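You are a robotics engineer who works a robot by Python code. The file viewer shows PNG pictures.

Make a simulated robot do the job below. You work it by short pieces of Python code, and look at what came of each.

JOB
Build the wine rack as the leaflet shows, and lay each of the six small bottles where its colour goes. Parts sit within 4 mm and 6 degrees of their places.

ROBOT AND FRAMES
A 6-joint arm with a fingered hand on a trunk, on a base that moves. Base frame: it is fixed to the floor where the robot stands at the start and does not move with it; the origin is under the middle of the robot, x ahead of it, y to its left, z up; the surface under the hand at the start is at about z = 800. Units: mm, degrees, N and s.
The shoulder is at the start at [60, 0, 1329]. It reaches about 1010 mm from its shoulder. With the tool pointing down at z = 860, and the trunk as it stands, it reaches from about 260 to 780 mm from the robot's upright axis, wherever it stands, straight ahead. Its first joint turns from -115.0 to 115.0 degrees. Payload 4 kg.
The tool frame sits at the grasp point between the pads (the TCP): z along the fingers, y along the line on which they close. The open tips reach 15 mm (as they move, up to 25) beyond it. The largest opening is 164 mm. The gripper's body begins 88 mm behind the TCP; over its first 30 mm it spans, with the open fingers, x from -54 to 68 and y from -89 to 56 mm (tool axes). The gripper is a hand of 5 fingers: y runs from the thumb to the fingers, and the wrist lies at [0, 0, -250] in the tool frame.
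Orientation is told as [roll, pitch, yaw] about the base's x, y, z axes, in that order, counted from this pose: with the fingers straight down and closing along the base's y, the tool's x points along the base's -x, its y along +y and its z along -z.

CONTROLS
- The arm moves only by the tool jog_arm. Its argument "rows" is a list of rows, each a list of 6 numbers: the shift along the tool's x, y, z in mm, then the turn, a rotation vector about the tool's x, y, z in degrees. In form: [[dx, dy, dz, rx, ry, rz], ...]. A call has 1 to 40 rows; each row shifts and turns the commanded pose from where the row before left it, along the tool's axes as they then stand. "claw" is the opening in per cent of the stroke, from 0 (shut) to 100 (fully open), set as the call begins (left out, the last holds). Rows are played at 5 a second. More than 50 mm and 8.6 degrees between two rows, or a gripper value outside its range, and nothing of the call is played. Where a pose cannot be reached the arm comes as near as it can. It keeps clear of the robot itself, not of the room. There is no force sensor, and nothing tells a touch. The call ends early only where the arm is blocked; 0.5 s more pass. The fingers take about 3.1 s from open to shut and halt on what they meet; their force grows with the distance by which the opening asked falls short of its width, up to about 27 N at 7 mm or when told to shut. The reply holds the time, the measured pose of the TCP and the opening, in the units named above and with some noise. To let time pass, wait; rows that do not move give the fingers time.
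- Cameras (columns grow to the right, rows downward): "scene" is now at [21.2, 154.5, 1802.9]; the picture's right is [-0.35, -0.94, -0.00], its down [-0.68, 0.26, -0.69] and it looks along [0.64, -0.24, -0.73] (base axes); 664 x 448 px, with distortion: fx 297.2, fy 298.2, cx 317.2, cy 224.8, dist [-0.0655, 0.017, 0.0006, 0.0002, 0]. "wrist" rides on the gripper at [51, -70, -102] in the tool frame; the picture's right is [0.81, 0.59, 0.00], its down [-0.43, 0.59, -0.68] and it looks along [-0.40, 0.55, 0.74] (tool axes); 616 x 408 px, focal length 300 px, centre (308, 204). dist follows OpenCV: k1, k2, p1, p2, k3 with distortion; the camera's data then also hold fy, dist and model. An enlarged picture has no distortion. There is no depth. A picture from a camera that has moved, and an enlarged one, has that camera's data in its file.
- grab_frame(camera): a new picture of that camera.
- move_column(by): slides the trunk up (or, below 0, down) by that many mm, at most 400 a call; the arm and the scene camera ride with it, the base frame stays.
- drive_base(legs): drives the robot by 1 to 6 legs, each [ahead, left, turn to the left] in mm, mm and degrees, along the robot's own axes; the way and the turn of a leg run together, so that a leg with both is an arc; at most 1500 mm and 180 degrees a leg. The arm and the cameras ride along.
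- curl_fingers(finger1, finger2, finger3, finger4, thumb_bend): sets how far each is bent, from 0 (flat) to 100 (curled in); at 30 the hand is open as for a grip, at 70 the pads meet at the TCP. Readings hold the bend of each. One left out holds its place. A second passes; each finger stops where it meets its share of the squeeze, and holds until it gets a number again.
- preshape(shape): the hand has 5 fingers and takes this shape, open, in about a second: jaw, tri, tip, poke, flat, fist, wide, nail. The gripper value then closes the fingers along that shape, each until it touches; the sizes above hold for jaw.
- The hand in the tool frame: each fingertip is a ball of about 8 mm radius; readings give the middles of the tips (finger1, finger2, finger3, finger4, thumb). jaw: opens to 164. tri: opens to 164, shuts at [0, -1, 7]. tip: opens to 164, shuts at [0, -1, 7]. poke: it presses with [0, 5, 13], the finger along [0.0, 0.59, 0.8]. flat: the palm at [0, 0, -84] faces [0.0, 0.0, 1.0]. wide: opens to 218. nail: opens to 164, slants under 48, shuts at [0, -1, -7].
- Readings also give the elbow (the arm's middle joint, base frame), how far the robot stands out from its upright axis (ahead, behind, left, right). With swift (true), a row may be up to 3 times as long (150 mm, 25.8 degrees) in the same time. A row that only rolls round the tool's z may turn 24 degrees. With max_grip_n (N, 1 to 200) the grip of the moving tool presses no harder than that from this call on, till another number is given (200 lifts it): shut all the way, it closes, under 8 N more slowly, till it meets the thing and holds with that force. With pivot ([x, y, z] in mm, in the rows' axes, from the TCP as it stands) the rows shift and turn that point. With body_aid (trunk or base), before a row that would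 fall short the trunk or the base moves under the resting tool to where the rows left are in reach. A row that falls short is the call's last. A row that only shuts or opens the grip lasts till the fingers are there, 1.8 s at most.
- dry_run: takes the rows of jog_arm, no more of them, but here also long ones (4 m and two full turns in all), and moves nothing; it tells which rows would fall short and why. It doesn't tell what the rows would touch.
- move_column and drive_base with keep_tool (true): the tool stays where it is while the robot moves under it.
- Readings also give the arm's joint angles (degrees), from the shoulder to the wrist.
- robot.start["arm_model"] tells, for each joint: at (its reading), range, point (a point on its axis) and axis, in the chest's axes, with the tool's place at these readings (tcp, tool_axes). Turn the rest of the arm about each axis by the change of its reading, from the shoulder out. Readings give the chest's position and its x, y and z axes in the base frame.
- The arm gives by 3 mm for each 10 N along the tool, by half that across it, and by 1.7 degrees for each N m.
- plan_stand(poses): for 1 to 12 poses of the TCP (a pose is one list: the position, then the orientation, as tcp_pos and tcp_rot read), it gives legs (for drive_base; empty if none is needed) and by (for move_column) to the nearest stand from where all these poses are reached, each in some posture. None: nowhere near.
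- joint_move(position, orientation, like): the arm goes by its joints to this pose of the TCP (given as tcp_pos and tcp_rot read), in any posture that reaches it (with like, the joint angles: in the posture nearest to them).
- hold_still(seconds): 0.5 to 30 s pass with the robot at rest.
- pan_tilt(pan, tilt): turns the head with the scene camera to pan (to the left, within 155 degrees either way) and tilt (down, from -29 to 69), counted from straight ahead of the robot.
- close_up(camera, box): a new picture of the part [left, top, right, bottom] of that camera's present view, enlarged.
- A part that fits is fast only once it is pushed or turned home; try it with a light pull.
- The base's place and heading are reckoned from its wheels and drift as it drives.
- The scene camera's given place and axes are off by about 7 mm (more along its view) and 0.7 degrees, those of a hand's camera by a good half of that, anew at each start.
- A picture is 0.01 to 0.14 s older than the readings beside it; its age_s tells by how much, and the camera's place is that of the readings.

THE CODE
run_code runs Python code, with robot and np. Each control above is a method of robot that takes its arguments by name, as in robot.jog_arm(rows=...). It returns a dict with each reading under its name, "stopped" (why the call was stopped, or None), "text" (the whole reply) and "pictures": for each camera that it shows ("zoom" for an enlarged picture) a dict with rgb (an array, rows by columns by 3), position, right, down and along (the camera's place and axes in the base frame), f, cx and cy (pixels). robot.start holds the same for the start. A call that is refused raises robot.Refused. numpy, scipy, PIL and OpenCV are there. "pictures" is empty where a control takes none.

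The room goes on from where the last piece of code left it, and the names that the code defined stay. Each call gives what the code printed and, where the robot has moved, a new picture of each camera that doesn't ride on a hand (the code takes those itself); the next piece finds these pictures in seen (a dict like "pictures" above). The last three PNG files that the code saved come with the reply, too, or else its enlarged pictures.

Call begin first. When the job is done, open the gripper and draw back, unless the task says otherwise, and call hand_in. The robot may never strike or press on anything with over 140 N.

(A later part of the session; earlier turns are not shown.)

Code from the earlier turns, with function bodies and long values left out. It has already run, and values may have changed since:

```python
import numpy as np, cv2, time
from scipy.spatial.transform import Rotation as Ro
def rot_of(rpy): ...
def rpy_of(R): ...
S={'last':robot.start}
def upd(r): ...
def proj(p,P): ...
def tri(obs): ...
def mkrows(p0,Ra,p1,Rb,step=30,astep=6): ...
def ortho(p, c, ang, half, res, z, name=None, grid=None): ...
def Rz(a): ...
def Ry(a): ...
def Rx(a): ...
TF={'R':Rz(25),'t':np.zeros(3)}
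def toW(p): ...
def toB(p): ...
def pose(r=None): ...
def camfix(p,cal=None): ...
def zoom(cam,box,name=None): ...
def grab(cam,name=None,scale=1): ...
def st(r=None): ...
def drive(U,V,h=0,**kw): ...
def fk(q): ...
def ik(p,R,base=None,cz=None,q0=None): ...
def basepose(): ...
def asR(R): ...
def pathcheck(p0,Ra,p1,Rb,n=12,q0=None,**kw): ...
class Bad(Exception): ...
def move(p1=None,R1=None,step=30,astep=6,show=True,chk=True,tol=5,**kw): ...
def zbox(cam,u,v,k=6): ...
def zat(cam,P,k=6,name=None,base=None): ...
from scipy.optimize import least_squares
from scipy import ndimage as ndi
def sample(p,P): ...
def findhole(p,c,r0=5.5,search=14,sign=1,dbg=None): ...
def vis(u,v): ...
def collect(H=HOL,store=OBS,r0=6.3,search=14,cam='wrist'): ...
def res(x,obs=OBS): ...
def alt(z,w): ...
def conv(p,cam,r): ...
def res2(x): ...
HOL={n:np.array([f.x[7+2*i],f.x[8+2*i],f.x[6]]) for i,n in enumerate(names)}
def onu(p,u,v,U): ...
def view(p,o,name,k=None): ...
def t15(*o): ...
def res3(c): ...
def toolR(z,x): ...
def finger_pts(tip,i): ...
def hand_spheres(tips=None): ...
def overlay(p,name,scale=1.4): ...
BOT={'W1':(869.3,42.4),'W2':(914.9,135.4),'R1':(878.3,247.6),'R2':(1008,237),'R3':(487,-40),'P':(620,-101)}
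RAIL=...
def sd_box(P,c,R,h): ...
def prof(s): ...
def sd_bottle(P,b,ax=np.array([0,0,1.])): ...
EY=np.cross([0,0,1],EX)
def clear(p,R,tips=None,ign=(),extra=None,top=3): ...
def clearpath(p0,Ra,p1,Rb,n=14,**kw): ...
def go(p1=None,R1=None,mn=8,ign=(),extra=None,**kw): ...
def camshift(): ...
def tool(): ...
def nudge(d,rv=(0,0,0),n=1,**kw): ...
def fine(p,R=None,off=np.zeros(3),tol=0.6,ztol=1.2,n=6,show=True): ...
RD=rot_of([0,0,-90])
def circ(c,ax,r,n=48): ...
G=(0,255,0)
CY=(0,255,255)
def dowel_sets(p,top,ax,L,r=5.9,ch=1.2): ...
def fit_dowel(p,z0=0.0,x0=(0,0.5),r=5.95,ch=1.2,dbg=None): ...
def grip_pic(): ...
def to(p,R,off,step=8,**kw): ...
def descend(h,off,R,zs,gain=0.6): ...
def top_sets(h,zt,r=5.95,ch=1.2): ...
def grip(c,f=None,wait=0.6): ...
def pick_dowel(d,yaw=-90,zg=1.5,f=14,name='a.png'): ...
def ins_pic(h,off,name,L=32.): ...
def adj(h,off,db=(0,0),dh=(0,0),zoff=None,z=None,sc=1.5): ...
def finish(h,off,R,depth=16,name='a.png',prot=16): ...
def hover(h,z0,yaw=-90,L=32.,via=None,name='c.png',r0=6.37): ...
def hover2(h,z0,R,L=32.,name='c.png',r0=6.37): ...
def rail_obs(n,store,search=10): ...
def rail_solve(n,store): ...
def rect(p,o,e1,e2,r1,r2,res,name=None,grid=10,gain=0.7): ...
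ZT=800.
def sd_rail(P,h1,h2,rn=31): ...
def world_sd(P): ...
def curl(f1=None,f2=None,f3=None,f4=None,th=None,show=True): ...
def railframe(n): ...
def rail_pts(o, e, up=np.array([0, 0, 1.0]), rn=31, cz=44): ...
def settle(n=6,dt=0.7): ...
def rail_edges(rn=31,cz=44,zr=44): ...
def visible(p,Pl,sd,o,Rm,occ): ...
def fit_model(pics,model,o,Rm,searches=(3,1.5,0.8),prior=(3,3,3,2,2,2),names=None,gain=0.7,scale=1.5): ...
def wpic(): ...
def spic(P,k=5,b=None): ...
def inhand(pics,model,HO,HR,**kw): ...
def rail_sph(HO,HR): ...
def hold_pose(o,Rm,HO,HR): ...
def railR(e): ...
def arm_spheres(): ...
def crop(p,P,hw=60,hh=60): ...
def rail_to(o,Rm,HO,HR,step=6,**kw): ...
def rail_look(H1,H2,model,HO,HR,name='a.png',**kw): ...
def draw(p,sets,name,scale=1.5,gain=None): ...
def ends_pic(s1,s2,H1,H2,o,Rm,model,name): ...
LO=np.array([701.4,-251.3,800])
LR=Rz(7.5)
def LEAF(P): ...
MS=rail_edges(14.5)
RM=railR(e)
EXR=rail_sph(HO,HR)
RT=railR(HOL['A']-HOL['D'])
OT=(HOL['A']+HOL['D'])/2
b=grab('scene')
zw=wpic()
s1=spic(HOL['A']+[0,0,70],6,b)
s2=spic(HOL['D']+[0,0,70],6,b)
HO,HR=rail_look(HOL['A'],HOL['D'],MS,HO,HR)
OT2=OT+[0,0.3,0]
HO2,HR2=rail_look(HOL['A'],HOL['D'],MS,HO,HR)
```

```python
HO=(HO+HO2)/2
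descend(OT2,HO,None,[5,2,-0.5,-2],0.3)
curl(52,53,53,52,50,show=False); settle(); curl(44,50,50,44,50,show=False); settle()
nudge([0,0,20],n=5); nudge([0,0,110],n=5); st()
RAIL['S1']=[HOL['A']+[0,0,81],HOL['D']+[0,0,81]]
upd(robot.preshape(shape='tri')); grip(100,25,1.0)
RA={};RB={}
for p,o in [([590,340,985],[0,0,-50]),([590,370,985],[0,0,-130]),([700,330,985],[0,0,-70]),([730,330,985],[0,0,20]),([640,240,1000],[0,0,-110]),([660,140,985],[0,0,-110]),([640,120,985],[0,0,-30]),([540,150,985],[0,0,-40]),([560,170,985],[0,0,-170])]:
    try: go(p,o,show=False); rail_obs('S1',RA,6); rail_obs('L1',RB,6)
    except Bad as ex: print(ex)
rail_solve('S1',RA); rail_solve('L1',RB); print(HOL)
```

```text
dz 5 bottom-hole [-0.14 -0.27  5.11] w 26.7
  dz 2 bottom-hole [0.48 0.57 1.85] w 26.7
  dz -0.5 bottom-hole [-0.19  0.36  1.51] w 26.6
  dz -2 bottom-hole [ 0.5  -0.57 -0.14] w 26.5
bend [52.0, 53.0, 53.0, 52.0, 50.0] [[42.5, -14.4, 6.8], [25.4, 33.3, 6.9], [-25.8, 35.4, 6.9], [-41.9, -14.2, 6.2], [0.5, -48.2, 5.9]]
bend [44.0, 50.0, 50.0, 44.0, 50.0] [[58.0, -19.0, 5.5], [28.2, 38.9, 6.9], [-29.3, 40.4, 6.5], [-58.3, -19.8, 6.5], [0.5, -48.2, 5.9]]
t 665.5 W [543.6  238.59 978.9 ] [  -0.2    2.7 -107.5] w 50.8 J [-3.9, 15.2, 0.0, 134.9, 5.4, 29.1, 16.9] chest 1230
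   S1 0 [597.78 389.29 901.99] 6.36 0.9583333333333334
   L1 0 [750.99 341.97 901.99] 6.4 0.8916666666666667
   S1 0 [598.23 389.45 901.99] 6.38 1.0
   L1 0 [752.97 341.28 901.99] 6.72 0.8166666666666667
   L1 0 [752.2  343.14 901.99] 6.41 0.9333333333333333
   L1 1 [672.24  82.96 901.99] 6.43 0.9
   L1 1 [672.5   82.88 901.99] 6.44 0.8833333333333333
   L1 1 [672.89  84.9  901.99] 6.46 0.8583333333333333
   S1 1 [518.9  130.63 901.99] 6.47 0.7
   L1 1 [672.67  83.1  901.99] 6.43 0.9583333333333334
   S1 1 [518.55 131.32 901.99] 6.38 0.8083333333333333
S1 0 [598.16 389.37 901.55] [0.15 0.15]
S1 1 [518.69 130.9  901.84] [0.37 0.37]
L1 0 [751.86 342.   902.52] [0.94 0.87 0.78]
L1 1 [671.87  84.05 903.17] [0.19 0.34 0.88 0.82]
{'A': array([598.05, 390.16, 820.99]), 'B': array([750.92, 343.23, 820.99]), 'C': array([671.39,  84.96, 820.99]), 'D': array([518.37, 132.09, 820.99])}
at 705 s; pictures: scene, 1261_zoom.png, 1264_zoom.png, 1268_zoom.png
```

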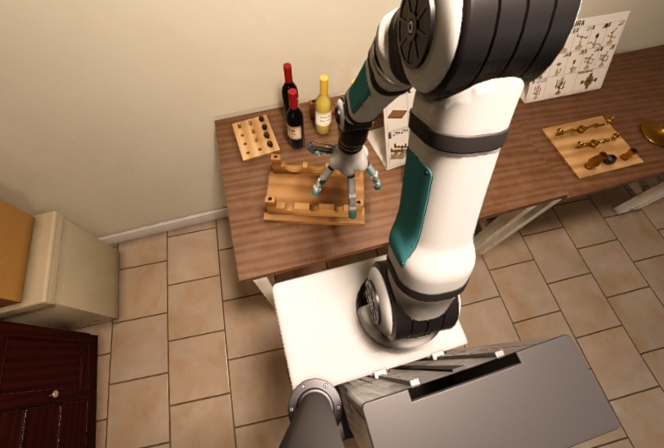

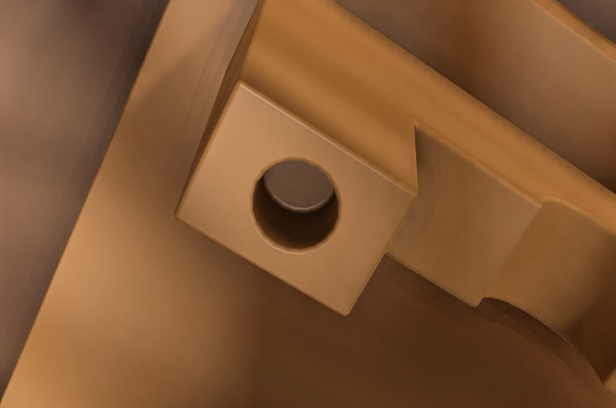

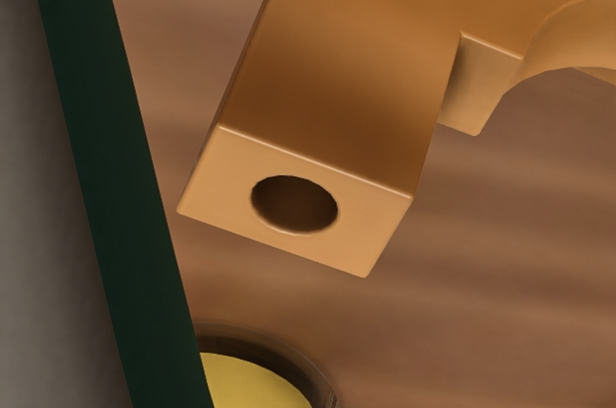

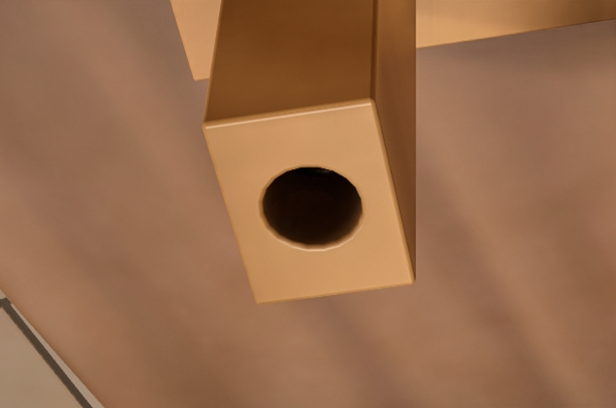

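```python
TOP={'A':np.array([598.1,389.4,902.]),'B':np.array([751.7,342.2,902.]),'C':np.array([672.4,83.8,902.]),'D':np.array([518.7,131.1,902.])}
RAIL['S1']=[TOP['A'],TOP['D']]; RAIL['L1']=[TOP['B'],TOP['C']]
go([600,200,1120],[0,0,-90],show=False); go([540,-100,1120],[0,0,-70],show=False); go([540,-370,1110],[0,0,-46.5],show=False); go([590,-400,960],[0,0,-46.5])
upd(robot.hold_still(seconds=0.5)); w=grab('wrist'); LW=w
LU=LR@np.array([146,0,267.]); LU/=np.linalg.norm(LU); LRt=-LR[:,1]
Pp=LO+LRt*166+LU*70; LZ=zat('wrist',Pp,2.6,None,w); rect(LZ,LO,LRt,LU,(115,215),(10,140),0.13,'a.png',5,1.0)
Pp=LO+LRt*84+LU*70; LZ2=zat('wrist',Pp,2.6,None,w); rect(LZ2,LO,LRt,LU,(35,135),(20,120),0.13,'b.png',50,1.0)
```

```text
t 716.1 W [ 587.33 -399.18  960.  ] [ -0.1   0.  -46.4] w 162.7 J [55.9, 66.3, 0.0, 47.1, -0.1, 66.5, -99.0] chest 1230
at 717 s; pictures: scene, a.png, b.png
```

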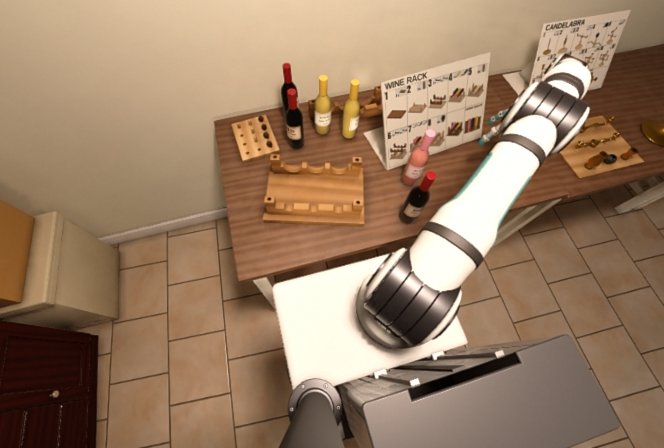

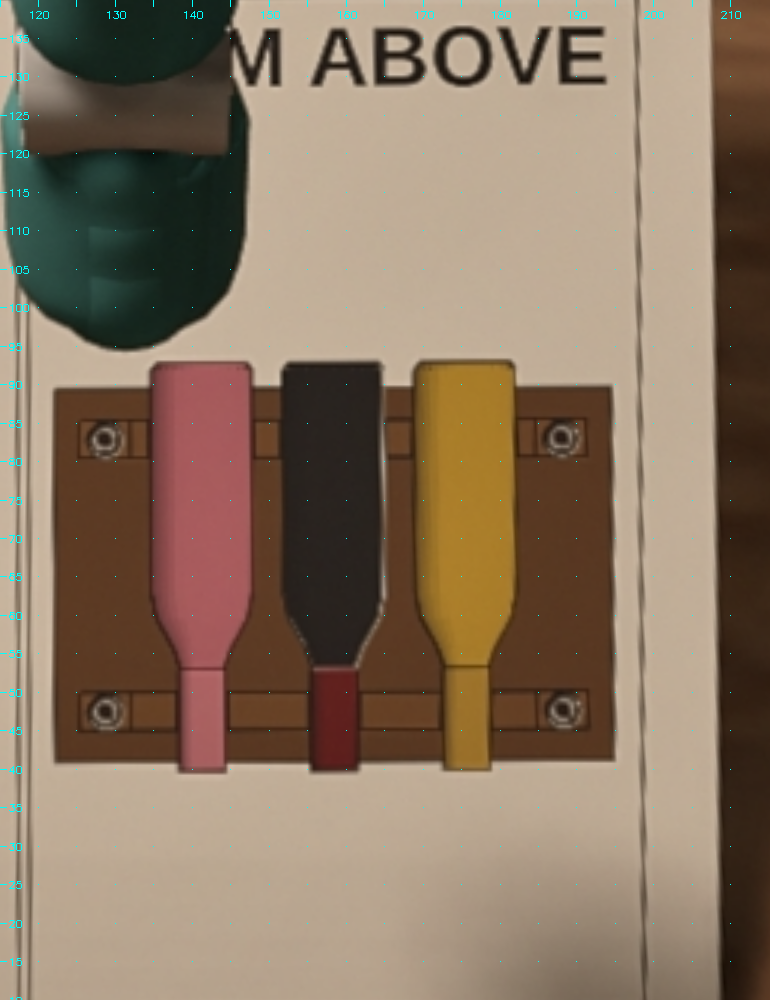

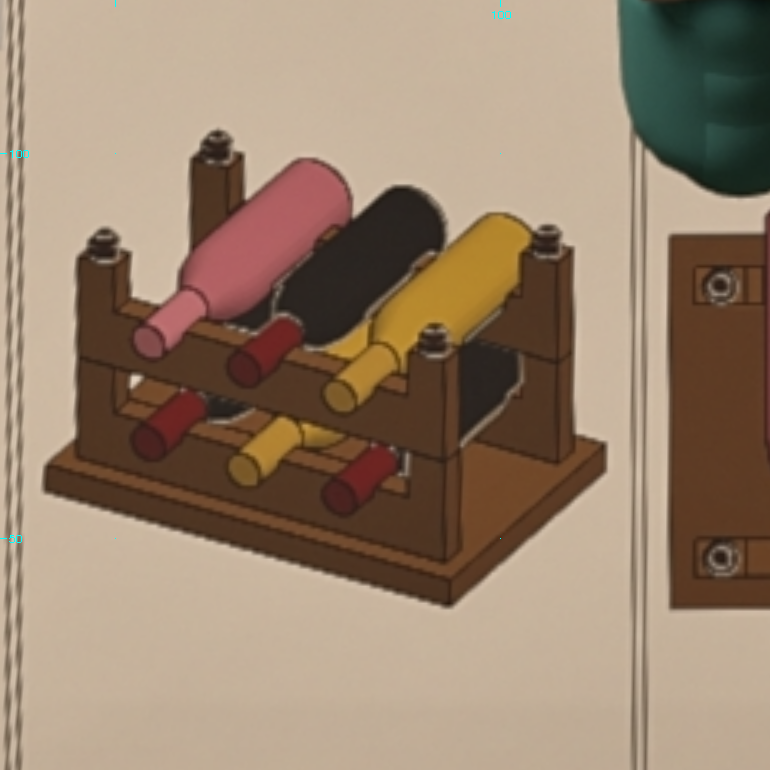

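```python
BL=237.5
def prof(s): return np.interp(s,[0,140,150,160,170,178,BL],[29.5,29.5,27.7,23.7,18.3,13.6,13.6])
_ss=np.linspace(0,BL,80)
def reloc(H,pts=None,apply=True,r0=6.37,search=12):
    upd(robot.hold_still(seconds=0.5)); b=grab('scene'); A=[];B=[]
    for n,P in H.items():
        hh=findhole(zat('scene',P,6,None,b),P,r0,search); print('  ',n,hh['c'][:2]-P[:2],round(hh['r'],2),round(hh['q'],2))
        if hh['q']>0.6 and abs(hh['r']-r0)<0.5: A.append(hh['c'][:2]);B.append(P[:2])
    if len(A)<2 or not apply: return
    A=np.array(A);B=np.array(B);a0=A.mean(0);b0=B.mean(0);M=(A-a0).T@(B-b0);ang=np.degrees(np.arctan2(M[0,1]-M[1,0],M[0,0]+M[1,1]))
    Rr=Rz(ang); t=np.append(b0,0)-Rr@np.append(a0,0); TF['R']=Rr@TF['R']; TF['t']=Rr@TF['t']+t
    print('reloc shift',b0-a0,'ang',round(ang,2),'res',np.abs((A-a0)@Rr[:2,:2].T-(B-b0)).max())
def look(P):
    b=basepose(); c=np.array([b[0],b[1],S['last']['chest position'][2]+470])+Rz(b[2])@np.array([20,155,0]); d=np.array(P)-c
    upd(robot.pan_tilt(pan=float(np.degrees(np.arctan2(d[1],d[0]))-b[2]),tilt=float(np.clip(np.degrees(np.arctan2(-d[2],np.hypot(d[0],d[1]))),-29,69))))
go([540,-370,1120],show=False); go([560,-50,1130],[0,0,-90],show=False); go([620,200,1130],[0,0,-90],show=False)
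look([635,237,900]); reloc(TOP,apply=False)
upd(robot.drive_base(legs=[[-300,0,0]])); drive(-190,-43,0); st()
look([600,150,900]); reloc(TOP,apply=False)
```

```text
A [1.32 0.43] 6.45 0.98
   B [1.09 0.41] 6.35 0.94
   C [0.75 0.03] 6.41 0.87
   D [1.15 0.09] 6.46 1.0
base [-189.87  -49.26   -0.04]
t 730.6 W [ 312.9   -54.14 1129.8 ] [  0.   -0.2 -90.4] w 162.7 J [0.6, 7.8, 0.0, 116.1, -0.2, 56.0, -0.2] chest 1230
   A [ 2.77 -0.94] 6.36 0.88
   B [ 2.64 -1.58] 6.33 0.91
   C [ 0.7  -1.72] 6.34 0.97
   D [ 1.33 -0.88] 6.34 1.0
at 732 s; pictures: scene, 1297_zoom.png, 1298_zoom.png, 1299_zoom.png
```

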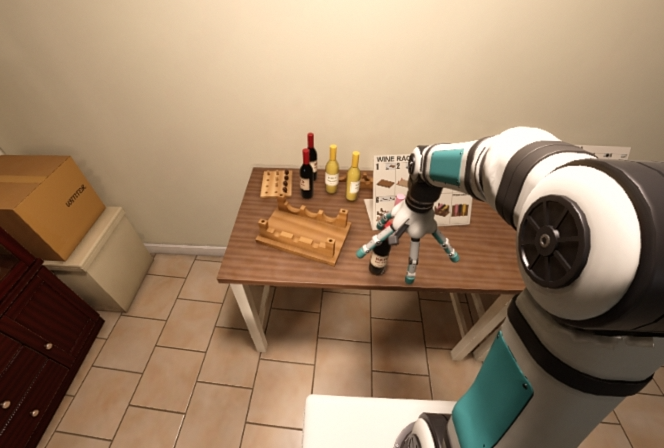

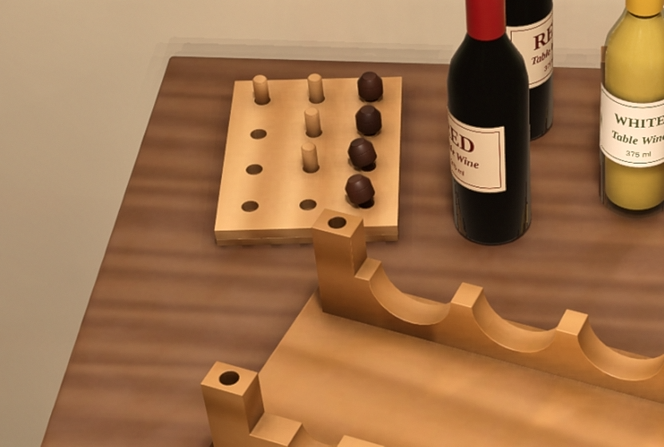

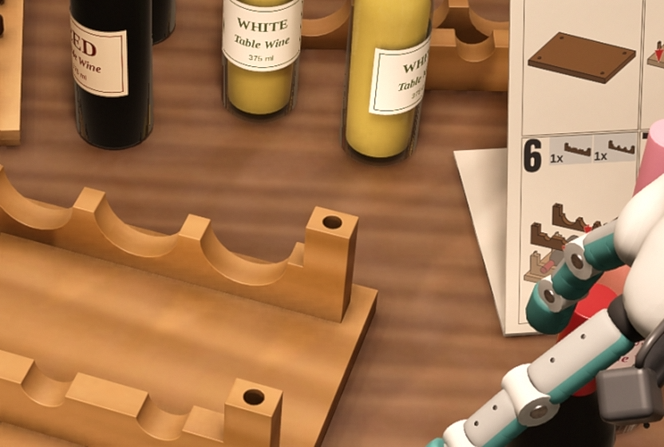

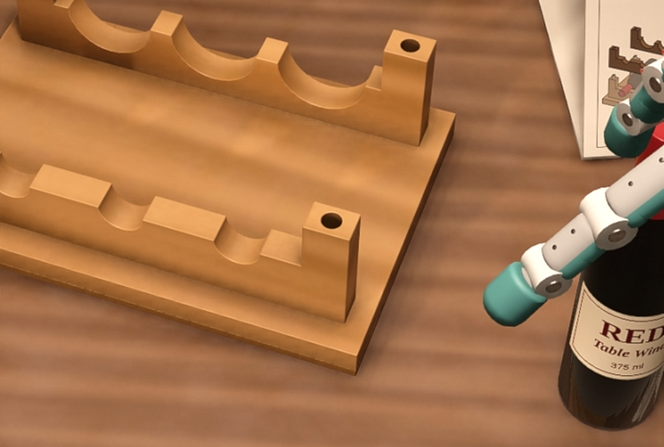

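```python
def seqcheck(wps,base=None,cz=None,q0=None,verbose=False):
    q=q0 if q0 is not None else ik(wps[0][0],asR(wps[0][1]),base=base,cz=cz,q0=[0,0,0,0,0,0,0])[0]; out=[]
    if q is None: return [-99]
    for (p0,Ra),(p1,Rb) in zip(wps[:-1],wps[1:]):
        w,q=pathcheck(np.array(p0,float),asR(Ra),np.array(p1,float),asR(Rb),q0=q,base=base,cz=cz); out.append(round(float(w[0]),1))
        if verbose: print('   ',np.round(q),out[-1])
    return out
RH0=toolR([1,0,0],[0,1,0]); RHS=toolR([1,0,0],[0,0,1]); RDN=toolR([0,0,-1],[1,0,0])
for bu in (-280,-330):
  for cz in (1000,1080,1150,1230):
    B=np.array([bu,-26,0.])
    print(bu,cz,seqcheck([([250,-26,1000],RD),([370,-26,1000],RH0),([370,-26,1000],RHS),([390,-26,896],RHS),([468,-26,896],RHS),([468,-26,960],RHS),([400,-26,1000],RHS),([260,-26,1000],RDN)],B,cz))
```

```text
-280 1000 [6.8, 7.9, 5.5, 6.2, 14.1, 13.1, 10.0]
-280 1080 [6.0, 6.8, -3.5, -2.7, 6.5, 9.6, 10.4]
-280 1150 [-2.4, -2.4, -9.0, -8.1, 1.6, 1.2, 10.9]
-280 1230 [-10.0, -10.0, -12.7, -11.8, -1.7, -6.0, 2.9]
-330 1000 [15.4, 16.6, 10.6, 11.3, 19.3, 22.0, 7.8]
-330 1080 [11.5, 11.5, 2.7, 3.5, 12.5, 14.4, 18.3]
-330 1150 [3.5, 3.5, -2.3, -1.5, 8.2, 6.9, 16.7]
-330 1230 [-3.4, -3.4, -5.7, -4.8, 5.3, 0.5, 9.1]
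at 732 s; pictures: none, as the robot has not moved
```

```python
def column(z,keep=False):
    d=z-S['last']['chest position'][2]
    if abs(d)>3: upd(robot.move_column(by=float(d),keep_tool=keep))
def plane_pt(r,z):
    b=basepose(); p=np.array([b[0],b[1],z])+Rz(b[2])@np.array([r,0.6,0]); return p,Rz(b[2])
drive(-330,-26,0); column(1100); 
p,Rb=plane_pt(570,1000); go(p,Rb@RD); column(1000,True); fine(p,Rb@RD,tol=1,ztol=4,n=2)
upd(robot.preshape(shape='jaw')); grip(100,40,0.5)
p,Rb=plane_pt(700,1000); go(p,Rb@RH0); go(p,RHS,astep=8)
curl(30,30,30,35,50,show=False); settle(8)
OB=np.array([-96,17,11.])   # bottle bottom centre in tool frame
def bpos(n): return np.array([BOT[n][0],BOT[n][1],ZT])
pg=bpos('R3')-RHS@OB; print(pg,clear(pg,RHS))
go(pg+[-75,0,4],RHS); upd(robot.hold_still(seconds=0.5))
def sil(p,b,ax,ss=None):
    ss=np.arange(4,BL,4.) if ss is None else ss; C=b+ss[:,None]*ax; v=p['position']-C; a=v@ax; w=v-a[:,None]*ax; d=np.linalg.norm(w,axis=1); w/=d[:,None]; u=np.cross(ax,w)
    r=prof(ss); dr=(prof(ss+1)-prof(ss-1))/2; c=np.clip((r+dr*a)/d,-1,1); s=np.sqrt(1-c*c)
    return np.vstack([C+r[:,None]*(c[:,None]*w+k*s[:,None]*u) for k in (-1,1)])
def bot_sets(p,b,ax): return [(sil(p,b,ax),G),(circ(b+BL*ax,ax,13.6,24),G),(circ(b+178*ax,ax,13.6,24),CY),(circ(b,ax,28,36),CY)]
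UP=np.array([0,0,1.])
w=grab('wrist'); draw(w,bot_sets(w,bpos('R3'),UP),'a.png')
look(bpos('R3')+[0,0,100]); z=zat('scene',bpos('R3')+[0,0,115],3.2); draw(z,bot_sets(z,bpos('R3'),UP),'b.png')
```

```text
base [-329.52  -23.79   -0.11]
t 737.3 W [241.37 -24.27 999.4 ] [ -0.1  -0.2 -90.4] w 162.7 J [-0.2, 17.7, 0.0, 103.2, -0.2, 59.1, 0.6] chest 1100
fine 2 at [239.47 -25.56 999.4 ] err [-0.53  0.08 -0.6 ] rot [ -0.1    0.14 -89.9 ]
t 746.1 W [ 370.8   -25.92 1000.2 ] [ 90.2   0.  -90. ] w 163.5 J [0.2, 18.3, 0.0, 130.6, -0.4, -59.1, 0.3] chest 1003
t 748.9 W [ 370.08  -25.81 1000.6 ] [-51.9  89.7 128.1] w 163.5 J [0.1, 18.0, 0.0, 130.7, -0.2, -58.7, 90.3] chest 1003
bend [30.0, 30.0, 30.0, 35.0, 50.0] [[86.0, -28.8, 5.7], [53.7, 73.3, 5.8], [-53.6, 73.3, 7.3], [-75.5, -25.0, 7.3], [-0.2, -46.3, 4.6]]
[468.3 -26.4 896. ] [(4.3, 'R3'), (10.1, 'table'), (93.3, 'S1')]
code13:26: UserWarning: Gimbal lock detected. Setting third angle to zero since it is not possible to uniquely determine all angles.
  if show: st()
t 754.1 W [392.95 -25.63 899.4 ] [-180.   90.    0.] w 73.1 J [0.2, 35.8, 0.0, 124.2, -0.4, -70.1, 90.1] chest 1003
at 756 s; pictures: scene, a.png, b.png
```

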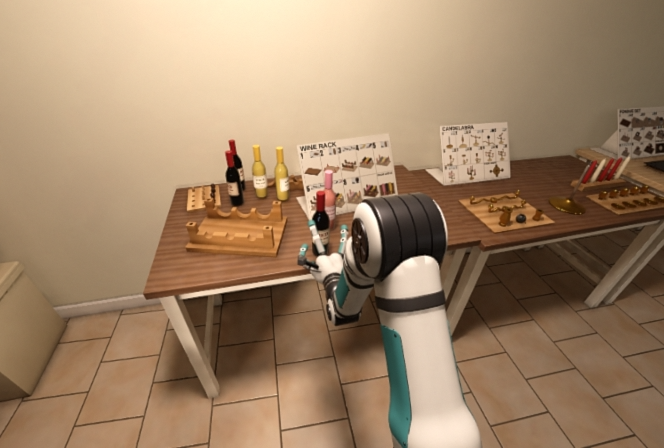

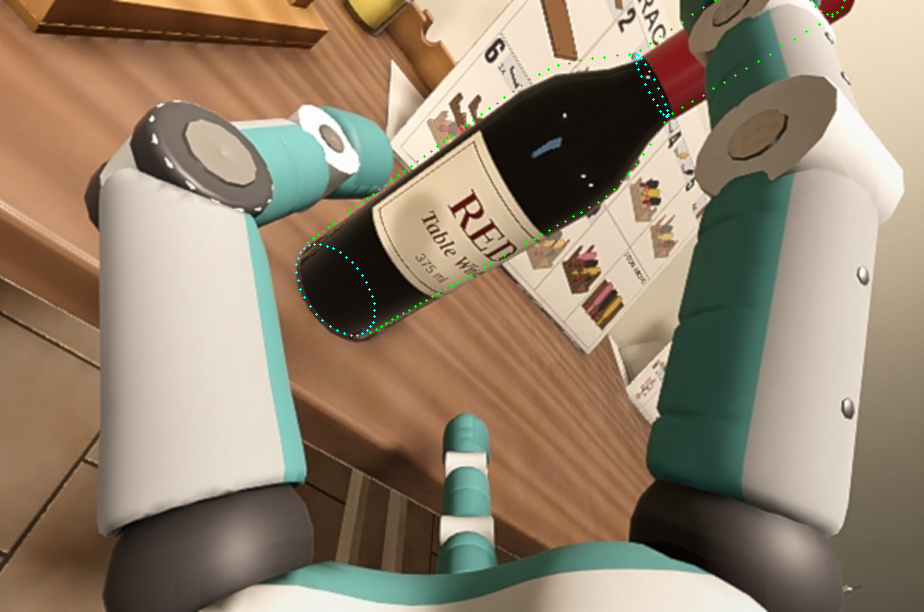

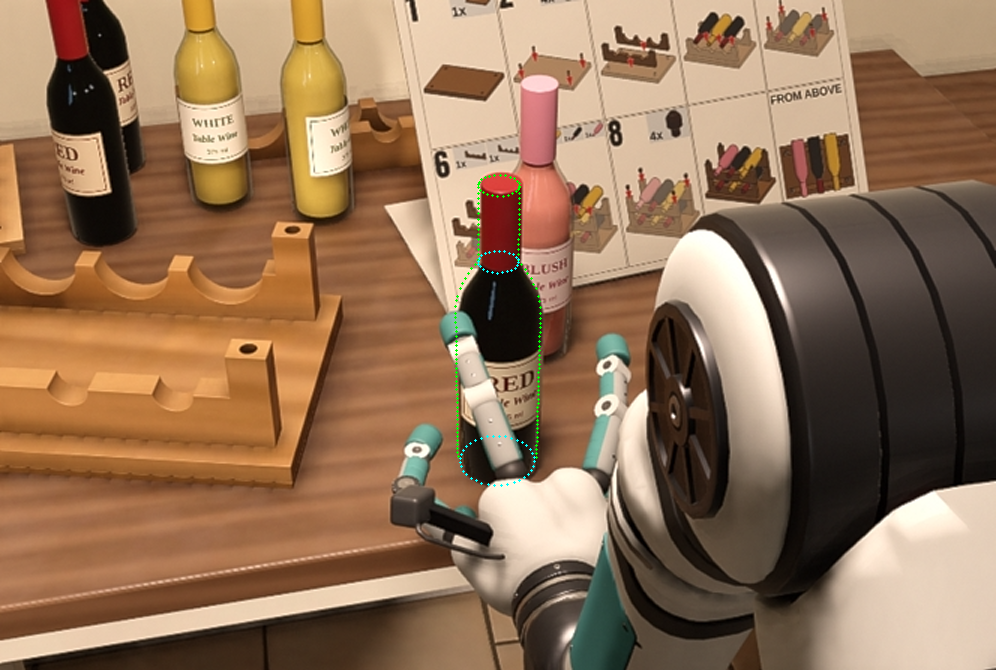

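```python
import warnings; warnings.filterwarnings('ignore')
def prof(s): return np.interp(s,[0,128,140,150,160,170,178,BL],[29.5,29.5,28.3,25.3,21,16.3,13.6,13.6])
def fit_bottle(pics,b,ax,searches=(5,2.5,1.2),prior=(5,5,5,3,3),names=None,scale=1.5,gain=0.7):
    b0=np.array(b,float); ax0=np.array(ax,float); e1=np.cross(ax0,[0.01,1,0.02] if abs(ax0[1])<0.8 else [1,0,0]); e1/=np.linalg.norm(e1); e2=np.cross(ax0,e1); x=np.zeros(5)
    def PB(x):
        a=Ro.from_rotvec(e1*x[3]+e2*x[4],degrees=True).apply(ax0); c=b0+95*ax0+e1*x[0]+e2*x[1]+ax0*x[2]; return c-95*a,a
    ss=np.concatenate([np.arange(8,126,2.),np.arange(183,BL-2,1.5)]); th=np.linspace(0,2*np.pi,48,endpoint=False)
    def pts(p,b,a):
        f1=np.cross(a,e2); f1/=np.linalg.norm(f1); f2=np.cross(a,f1); rad=np.cos(th)[:,None]*f1+np.sin(th)[:,None]*f2; tg=np.cross(a,rad)
        P=np.vstack([sil(p,b,a,ss),b+BL*a+13.3*rad,b+178.5*a+13.6*rad]); T=np.vstack([np.tile(a,(2*len(ss),1)),tg,tg]); return P,T,rad
    def vismask(p,b,a):
        P,T,rad=pts(p,b,a); cam=p['position']; D=cam-P; L=np.linalg.norm(D,axis=1); D/=L[:,None]; uv=proj(p,P); H,W=p['rgb'].shape[:2]
        ok=(uv[:,0]>8)&(uv[:,0]<W-8)&(uv[:,1]>8)&(uv[:,1]<H-8)&((P-cam)@p['along']>20); n=2*len(ss)
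        ok[n:n+48]&=((D[n:n+48]*rad).sum(1)>0.1)|(D[n:n+48]@a>0.1); ok[n+48:]&=(D[n+48:]*rad).sum(1)>0.25
        for s in (6,15,30,50): ok&=sd_bottle(P+D*s,b,a)>-0.8
        if p.get('occ') is not None:
            for c,rr in zip(*p['occ']):
                if np.linalg.norm(c-cam)<rr+8: continue
                v=c-P; s=(v*D).sum(1); d2=(v*v).sum(1)-s*s; ok&=~((d2<(rr+2)**2)&(s>-6)&(s<L))
        return ok
    for sr in searches:
        b,a=PB(x); meas=[]
        for p in pics:
            ok=vismask(p,b,a); P,T,_=pts(p,b,a); P=P[ok];T=T[ok]
            if not len(P): continue
            uv=proj(p,P); tv=proj(p,P+0.5*T)-uv; tv/=np.linalg.norm(tv,axis=1)[:,None]; nv=np.stack([-tv[:,1],tv[:,0]],1); k=p['f']/((P-p['position'])@p['along'])
            im=np.log(p['rgb'].astype(np.float32)+25); s_=np.linspace(-1,1,41); rng=np.maximum(sr*k,2.0); g=0
            sm=lambda X: np.stack([ndi.map_coordinates(im[...,c],[X[...,1]-.5,X[...,0]-.5],order=1,mode='nearest') for c in range(3)],-1)
            for aa in (-2,-1,0,1,2):
                X=uv[:,None,:]+nv[:,None,:]*(s_[None,:,None]*rng[:,None,None])+tv[:,None,:]*aa; g=g+sm(X+nv[:,None,:]*0.8)-sm(X-nv[:,None,:]*0.8)
            g=np.linalg.norm(g,axis=-1)/5; j=g.argmax(1); gm=g.max(1); good=(gm>0.08)&(j>0)&(j<40); idx=np.where(ok)[0][good]
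            meas.append((p,idx,(uv+nv*(s_[j]*rng)[:,None])[good],nv[good],k[good],np.minimum(gm[good]/0.3,1)))
        def rs(x):
            b,a=PB(x); return np.concatenate([((proj(p,pts(p,b,a)[0][idx])-tg)*nv).sum(1)/k*w for p,idx,tg,nv,k,w in meas]+[0.5*x/np.array(prior)])
        f=least_squares(rs,x,loss='soft_l1',f_scale=0.3); x=f.x
    b,a=PB(x); print('bottle fit d',x,'n',[len(m_[1]) for m_ in meas],'inl',round(float(np.mean(np.abs(f.fun)<0.6)),2))
    for p,nm in zip(pics,names or []):
        if nm: draw(p,bot_sets(p,b,a),nm,scale=scale,gain=gain)
    return b,a
def wfull():
    z=grab('wrist'); z['occ']=arm_spheres(); return z
UPP=(5,5,0.05,0.01,0.01)
w=wfull(); z=spic(bpos('R3')+[0,0,125],3.2)
b,a=fit_bottle([w,z],bpos('R3'),UP,prior=UPP,names=['a.png']); print(b,a)
b,a=fit_bottle([w],bpos('R3'),UP,prior=UPP); print(b,a)
```

```text
bottle fit d [-0.19  1.94  0.87  0.   -0.  ] n [123, 210] inl 0.67
[479.47 -45.34 800.87] [0. 0. 1.]
bottle fit d [ 1.75  1.34  0.38  0.   -0.  ] n [132] inl 0.85
[477.54 -44.72 800.38] [0. 0. 1.]
at 756 s; pictures: a.png
```

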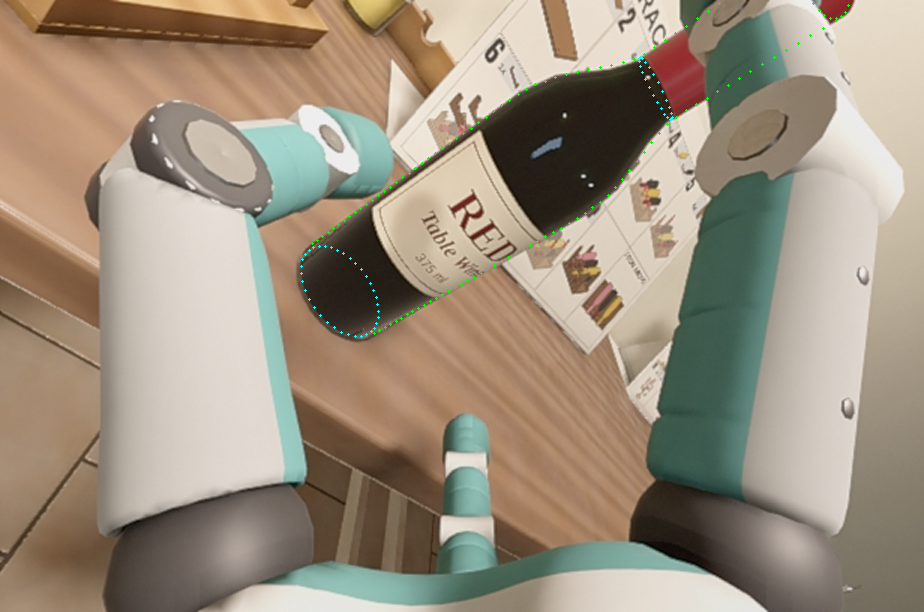

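```python
BOT['R3']=(479.0,-45.2); OB=np.array([-94,15.5,10.])
bp=bpos('R3'); 
fine(bp+[-70,0,2],RHS,OB+[0,5,0],tol=1,n=2)
to(bp+[-35,0,1],RHS,OB+[0,5,0],tol=1,n=1); to(bp+[0,0,0.5],RHS,OB+[0,5,0],tol=1,n=1); fine(bp,RHS,OB,tol=0.8,n=3)
curl(33,39,39,35,60,show=False); settle()
w=wfull(); z=spic(bp+[0,0,125],3.6); b,a=fit_bottle([w,z],bp,UP,prior=UPP,names=['a.png','b.png']); t,Rt=w['tool']; print(b,Rt.T@(b-t))
```

```text
fine 2 at [408.67 -44.37 801.51] err [-0.33  0.83 -0.49] rot [  30.15   89.81 -149.85]
fine 1 at [444.91 -45.12 801.35] err [0.91 0.08 0.35] rot [  40.66   89.75 -139.29]
fine 1 at [478.96 -46.21 800.16] err [-0.04 -1.01 -0.34] rot [  41.21   89.7  -138.78]
fine 3 at [479.83 -44.57 800.83] err [0.83 0.63 0.83] rot [-144.23   89.67   35.77]
bend [33.0, 39.0, 39.0, 35.0, 60.0] [[79.0, -26.1, 6.4], [42.1, 58.3, 6.8], [-41.2, 57.9, 7.4], [-75.5, -25.0, 7.3], [-0.4, -29.2, 7.6]]
bottle fit d [ 0.35 -0.23  1.55 -0.   -0.  ] n [89, 181] inl 0.72
[478.65 -44.96 801.55] [-93.32  15.9    8.78]
at 765 s; pictures: scene, a.png, b.png
```

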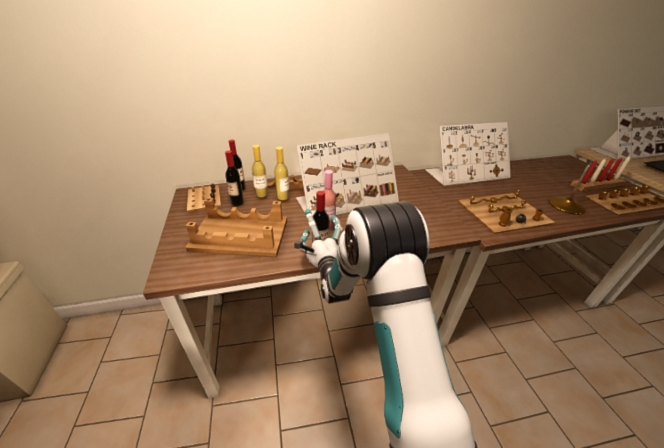

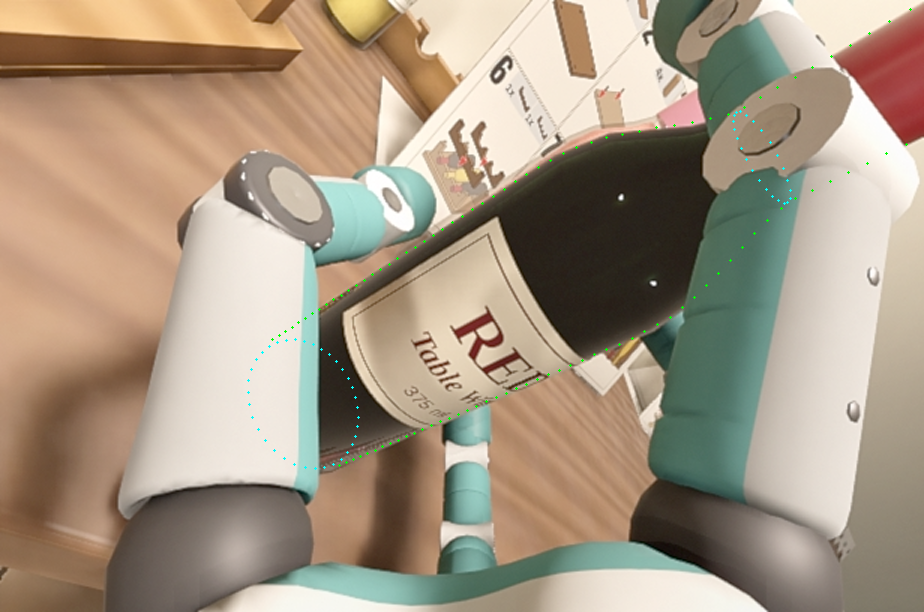

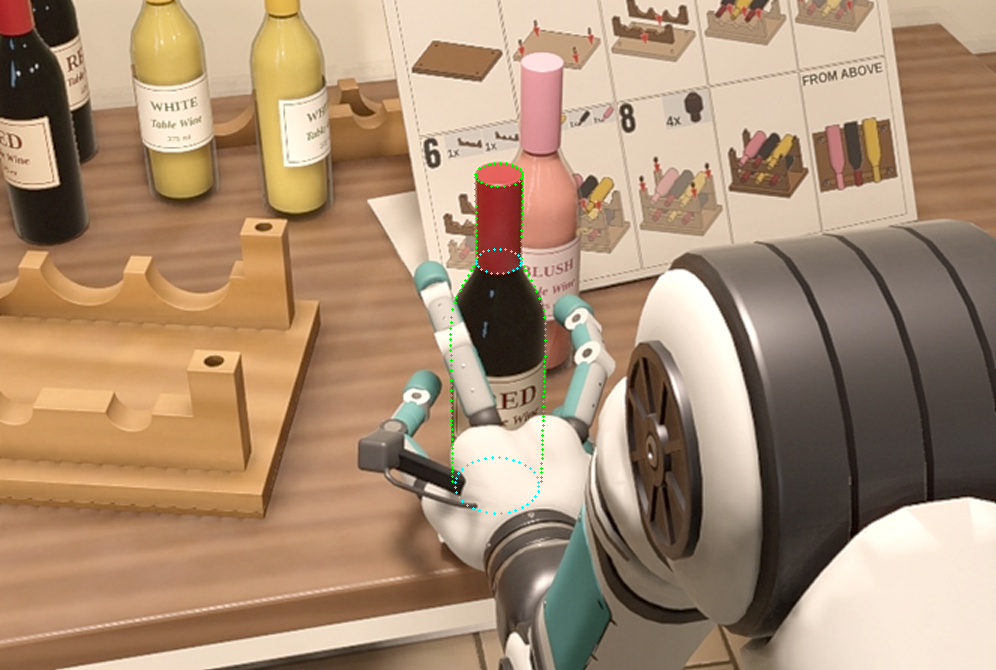

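```python
upd(robot.jog_arm(rows=[[0]*6],max_grip_n=200))
curl(None,52,52,None,74,show=False); settle()
def bottle_inhand(HB,HA,scene=True,names=None,k=3.6,**kw):
    w=wfull(); t,Rt=w['tool']; pics=[w]+([spic(t+Rt@(HB+125*HA),k)] if scene else [])
    b,a=fit_bottle(pics,t+Rt@HB,Rt@HA,names=names,**kw); HB,HA=Rt.T@(b-t),Rt.T@a; print('  in tool: c95',HB+95*HA,'ax',HA*57.3,'world b',b,'ax',a*57.3); return HB,HA
HB,HA=bottle_inhand(OB,np.array([1.,0,0]))
nudge([0,0,12],n=6); nudge([0,0,13],n=3); upd(robot.hold_still(seconds=0.5))
HB,HA=bottle_inhand(HB,HA)
upd(robot.hold_still(seconds=4)); HB,HA=bottle_inhand(HB,HA,names=['a.png','b.png']); print(S['last']['fingertips'],S['last']['bend'])
```

```text
bend [33.0, 45.0, 44.0, 35.0, 70.0] [[79.0, -26.1, 6.4], [33.1, 48.5, 8.6], [-34.8, 49.5, 8.6], [-75.5, -25.0, 7.3], [0.2, -21.0, 12.2]]
bottle fit d [-0.55 -1.53  2.49  0.13 -1.5 ] n [64, 173] inl 0.81
  in tool: c95 [ 3.49 13.98 10.57] ax [57.28 -0.11  1.5 ] world b [476.89 -43.01 802.64] ax [ 1.19 -0.02 57.29]
bottle fit d [ 0.44  0.27 -1.51 -1.67  0.15] n [65, 173] inl 0.83
  in tool: c95 [ 1.99 14.24 10.09] ax [57.26  1.56  1.34] world b [478.4  -42.4  825.81] ax [ 1.35 -1.79 57.26]
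bottle fit d [ 0.58 -0.56  0.16 -0.17 -0.05] n [66, 169] inl 0.84
  in tool: c95 [ 2.18 13.69  9.52] ax [57.26  1.73  1.39] world b [477.76 -41.42 826.01] ax [ 1.4  -2.01 57.25]
[[79.0, -26.1, 6.4], [30.4, 50.9, 8.0], [-35.9, 49.4, 7.9], [-75.5, -25.0, 7.3], [-0.2, -20.2, 11.9]] [33.0, 45.0, 44.0, 35.0, 70.0]
at 774 s; pictures: scene, a.png, b.png
```

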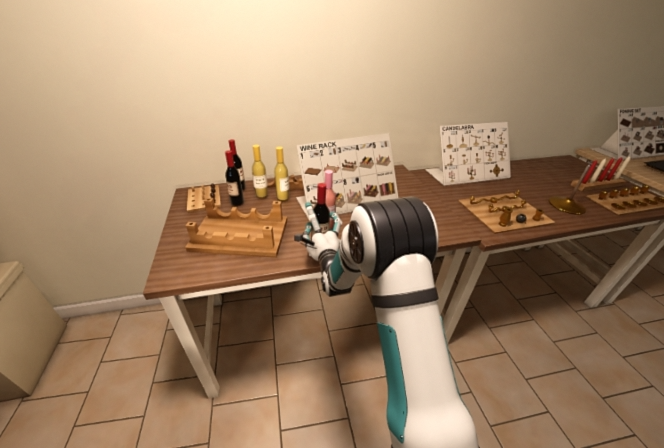

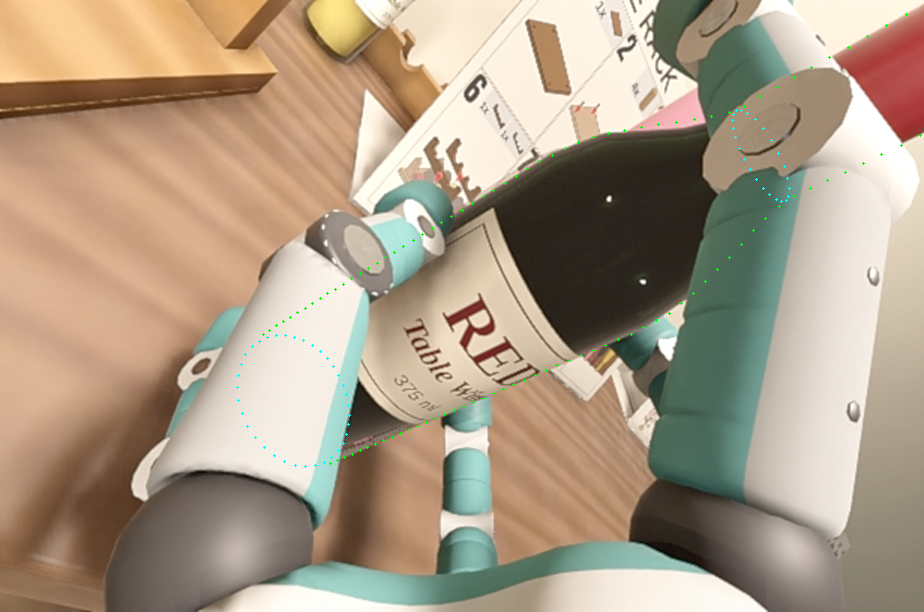

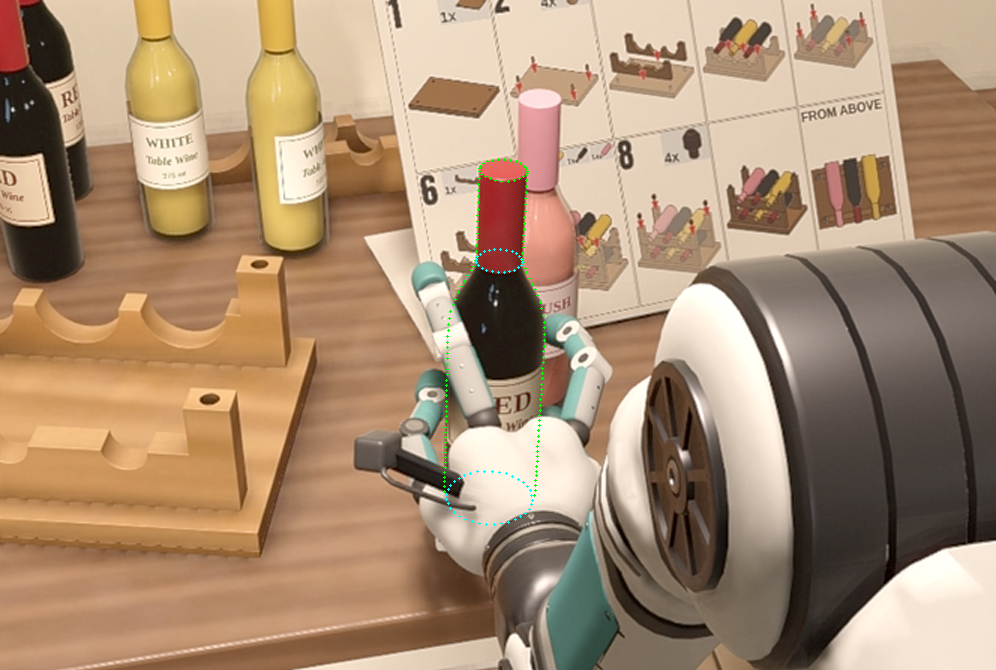

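```python
BOT.pop('R3',None)
def bot_sph(HB,HA):
    ss=np.array([25,45,65,85,105,125,145,165,185,200,215,226.]); return HB+ss[:,None]*HA,prof(ss)+np.where(ss==25,6,1.5)
EXB=bot_sph(HB,HA)
Vp=plane_pt(760,0)[0][1]
wps=[pose(),([455,Vp,950],RHS),([440,Vp,950],Ry(45)@RHS),([390,Vp,930],Ry(90)@RHS)]
print(seqcheck(wps,q0=np.array(S['last']['joint angles']),verbose=True))
go(*wps[1],extra=EXB,step=10); fine(*wps[1],tol=0.8,ztol=3,n=2)
go(*wps[2],extra=EXB,astep=3); HB,HA=bottle_inhand(HB,HA,scene=False,prior=(3,3,1,2,2))
```

```text
[  0.  34.   0. 115.  -0. -59.  90.] 20.7
    [  0.  23.   0. 100.   1.  12.  89.] 27.8
    [ 0. 40.  0. 65.  0. 75. 90.] 6.2
[20.7, 27.8, 6.2]
t 775.0 W [453.42 -24.47 948.7 ] [117.6  89.8 -62.4] w 65.1 J [-0.2, 33.9, 0.0, 114.9, 0.1, -59.0, 89.8] chest 1004
fine 2 at [453.34 -25.79 950.87] err [-1.66 -0.48  0.87] rot [140.08  89.74 -39.86]
t 780.1 W [441.18 -25.43 951.4 ] [ -0.1  45.  179.9] w 65.1 J [0.1, 22.6, 0.0, 100.0, 0.9, 12.3, 89.0] chest 1004
bottle fit d [-0.05 -0.47 -0.    0.91  1.39] n [66] inl 0.92
  in tool: c95 [ 2.19 13.21  9.57] ax [57.29  0.82 -0.  ] world b [383.37 -37.33 878.82] ax [40.5  -0.88 40.53]
at 780 s; pictures: scene
```

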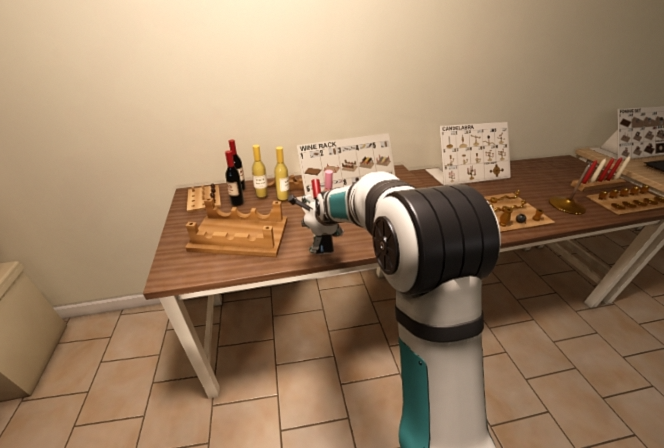

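```python
go(*wps[3],extra=EXB,astep=3); HB,HA=bottle_inhand(HB,HA,scene=False,prior=(3,3,1,2,2))
go([240,Vp,930],None,extra=EXB,step=20); column(1100)
RPL=toolR([0,0,-1],-EY); print(rpy_of(RPL))
go([230,Vp,1030],rot_of([0,0,-90]),extra=EXB,astep=5); go([230,Vp,1030],RPL,extra=EXB,astep=5)
drive(-330,237,0); drive(90,237,0); st()
look([635,237,900]); HB,HA=bottle_inhand(HB,HA,scene=False,prior=(3,3,1,2,2)); print(S['last']['fingertips'])
```

```text
t 783.8 W [390.86 -26.83 929.  ] [  0.2  -0.1 179.9] w 65.1 J [0.1, 40.4, 0.0, 64.5, -0.1, 75.0, 89.9] chest 1004
bottle fit d [ 0.2  -2.14  0.   -1.04 -0.35] n [63] inl 0.99
  in tool: c95 [ 2.23 11.07  9.32] ax [57.27  1.85  0.37] world b [298.47 -35.12 920.37] ax [57.27 -1.95 -0.43]
t 785.8 W [237.4  -25.46 931.3 ] [  0.1   0.1 179.9] w 65.1 J [-0.1, 15.0, 0.0, 102.4, -0.1, 62.4, 90.1] chest 1003
[  0.     0.   -17.14]
t 791.7 W [ 230.44  -24.73 1031.1 ] [ -0.1  -0.1 -90. ] w 65.1 J [0.0, 13.7, 0.0, 103.3, -0.1, 62.9, 0.0] chest 1097
t 795.4 W [ 230.35  -26.43 1028.4 ] [  0.   -0.1 -17.2] w 65.1 J [0.1, 13.9, 0.0, 103.5, 0.0, 62.4, -72.9] chest 1097
base [-329.35  241.1    -0.26]
base [ 86.71 237.83  -0.47]
t 800.8 W [ 645.87  231.99 1028.7 ] [  0.1  -0.2 -17.6] w 65.1 J [0.1, 13.7, 0.0, 103.6, 0.1, 62.4, -72.9] chest 1098
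bottle fit d [ 3.87 -2.9   0.01 -1.41 -1.19] n [68] inl 0.85
  in tool: c95 [ 2.12 14.06 13.12] ax [57.29  0.41 -0.79] world b [ 740.18  217.17 1014.17] ax [-54.45  17.82   0.7 ]
[[79.0, -26.1, 6.4], [32.0, 48.7, 7.2], [-32.1, 48.1, 7.9], [-75.5, -25.0, 7.3], [0.0, -21.0, 13.1]]
at 802 s; pictures: scene
```

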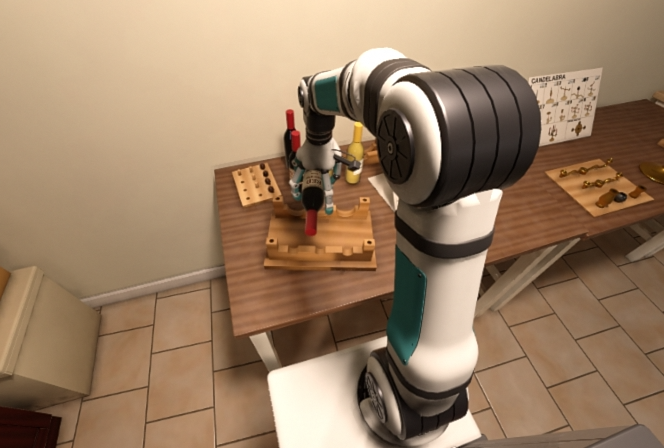

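```python
reloc({k:v+[1.0,0.2,0] for k,v in TOP.items()},apply=True)
PC=sum(TOP.values())/4-[0,0,81]; EX=(TOP['D']-TOP['A']+TOP['C']-TOP['B']); EX/=np.linalg.norm(EX); EY=np.cross(UP,EX); RP=np.stack([EX,EY,UP],1)
def slot(i,tier): return PC+EX*78*i+EY*(5+BL/2)+[0,0,42.7+81*tier]   # bottom centre; axis is -EY
def bot_pose(b,HB,HA,ax=None):
    ax=-EY if ax is None else ax; R=toolR([0,0,-1],ax); a=R@HA; v=np.cross(a,ax); R=Ro.from_rotvec(v).as_matrix()@R; return np.array(b)-R@HB,R
def bot_err(HB,HA,b,tl=None):
    t,Rt=tl or tool(); bb=t+Rt@HB; a=Rt@HA; f=lambda s:RP.T@(bb+s*a-(b-s*EY)); print('  err (right,back,up) at back rail',f(45),'at front rail',f(205))
HB,HA=bottle_inhand(HB,HA,k=3.0,names=[None,'a.png'],scale=1)
SL=slot(-1,0); go(*bot_pose(SL+[0,0,130],HB,HA),extra=EXB,step=20); go(*bot_pose(SL+[0,0,50],HB,HA),extra=EXB,step=12); upd(robot.hold_still(seconds=0.5))
HB,HA=bottle_inhand(HB,HA,k=3.0,names=['b.png','c.png']); bot_err(HB,HA,SL)
print(clear(*bot_pose(SL,HB,HA)))
```

```text
A [ 3.29 -7.56] 6.42 0.95
   B [ 2.84 -9.25] 6.36 0.96
   C [-0.42 -8.99] 6.37 0.97
   D [ 0.37 -7.33] 6.41 0.89
reloc shift [-1.52  8.28] ang 0.64 res 0.3543295263541495
bottle fit d [ 0.81 -0.79 -1.44  0.09  0.43] n [61, 152] inl 0.79
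  in tool: c95 [ 0.68 14.85 13.94] ax [57.3   0.51 -0.36] world b [ 740.29  226.75 1014.06] ax [-54.62  17.31   0.27]
t 803.9 W [ 683.02  285.9  1009.2 ] [  0.3   -0.4  -16.56] w 65.1 J [-4.7, 20.6, 0.0, 97.2, 0.1, 61.6, -68.6] chest 1098
t 805.8 W [678.24 289.15 926.2 ] [ -0.2   -0.2  -16.56] w 65.1 J [-5.2, 26.5, 0.0, 101.7, -0.1, 51.5, -68.0] chest 1098
bottle fit d [ 0.83 -0.57  0.16 -0.01  0.11] n [66, 154] inl 0.76
  in tool: c95 [ 0.84 15.43 14.75] ax [57.3   0.5  -0.26] world b [773.18 276.9  911.68] ax [-54.78  16.81  -0.03]
  err (right,back,up) at back rail [-1.   -3.7  47.96] at front rail [-0.95 -3.7  47.89]
[(-7.5, 'L1'), (13.2, 'S1'), (36.4, 'plate')]
at 806 s; pictures: scene, a.png, b.png, c.png
```

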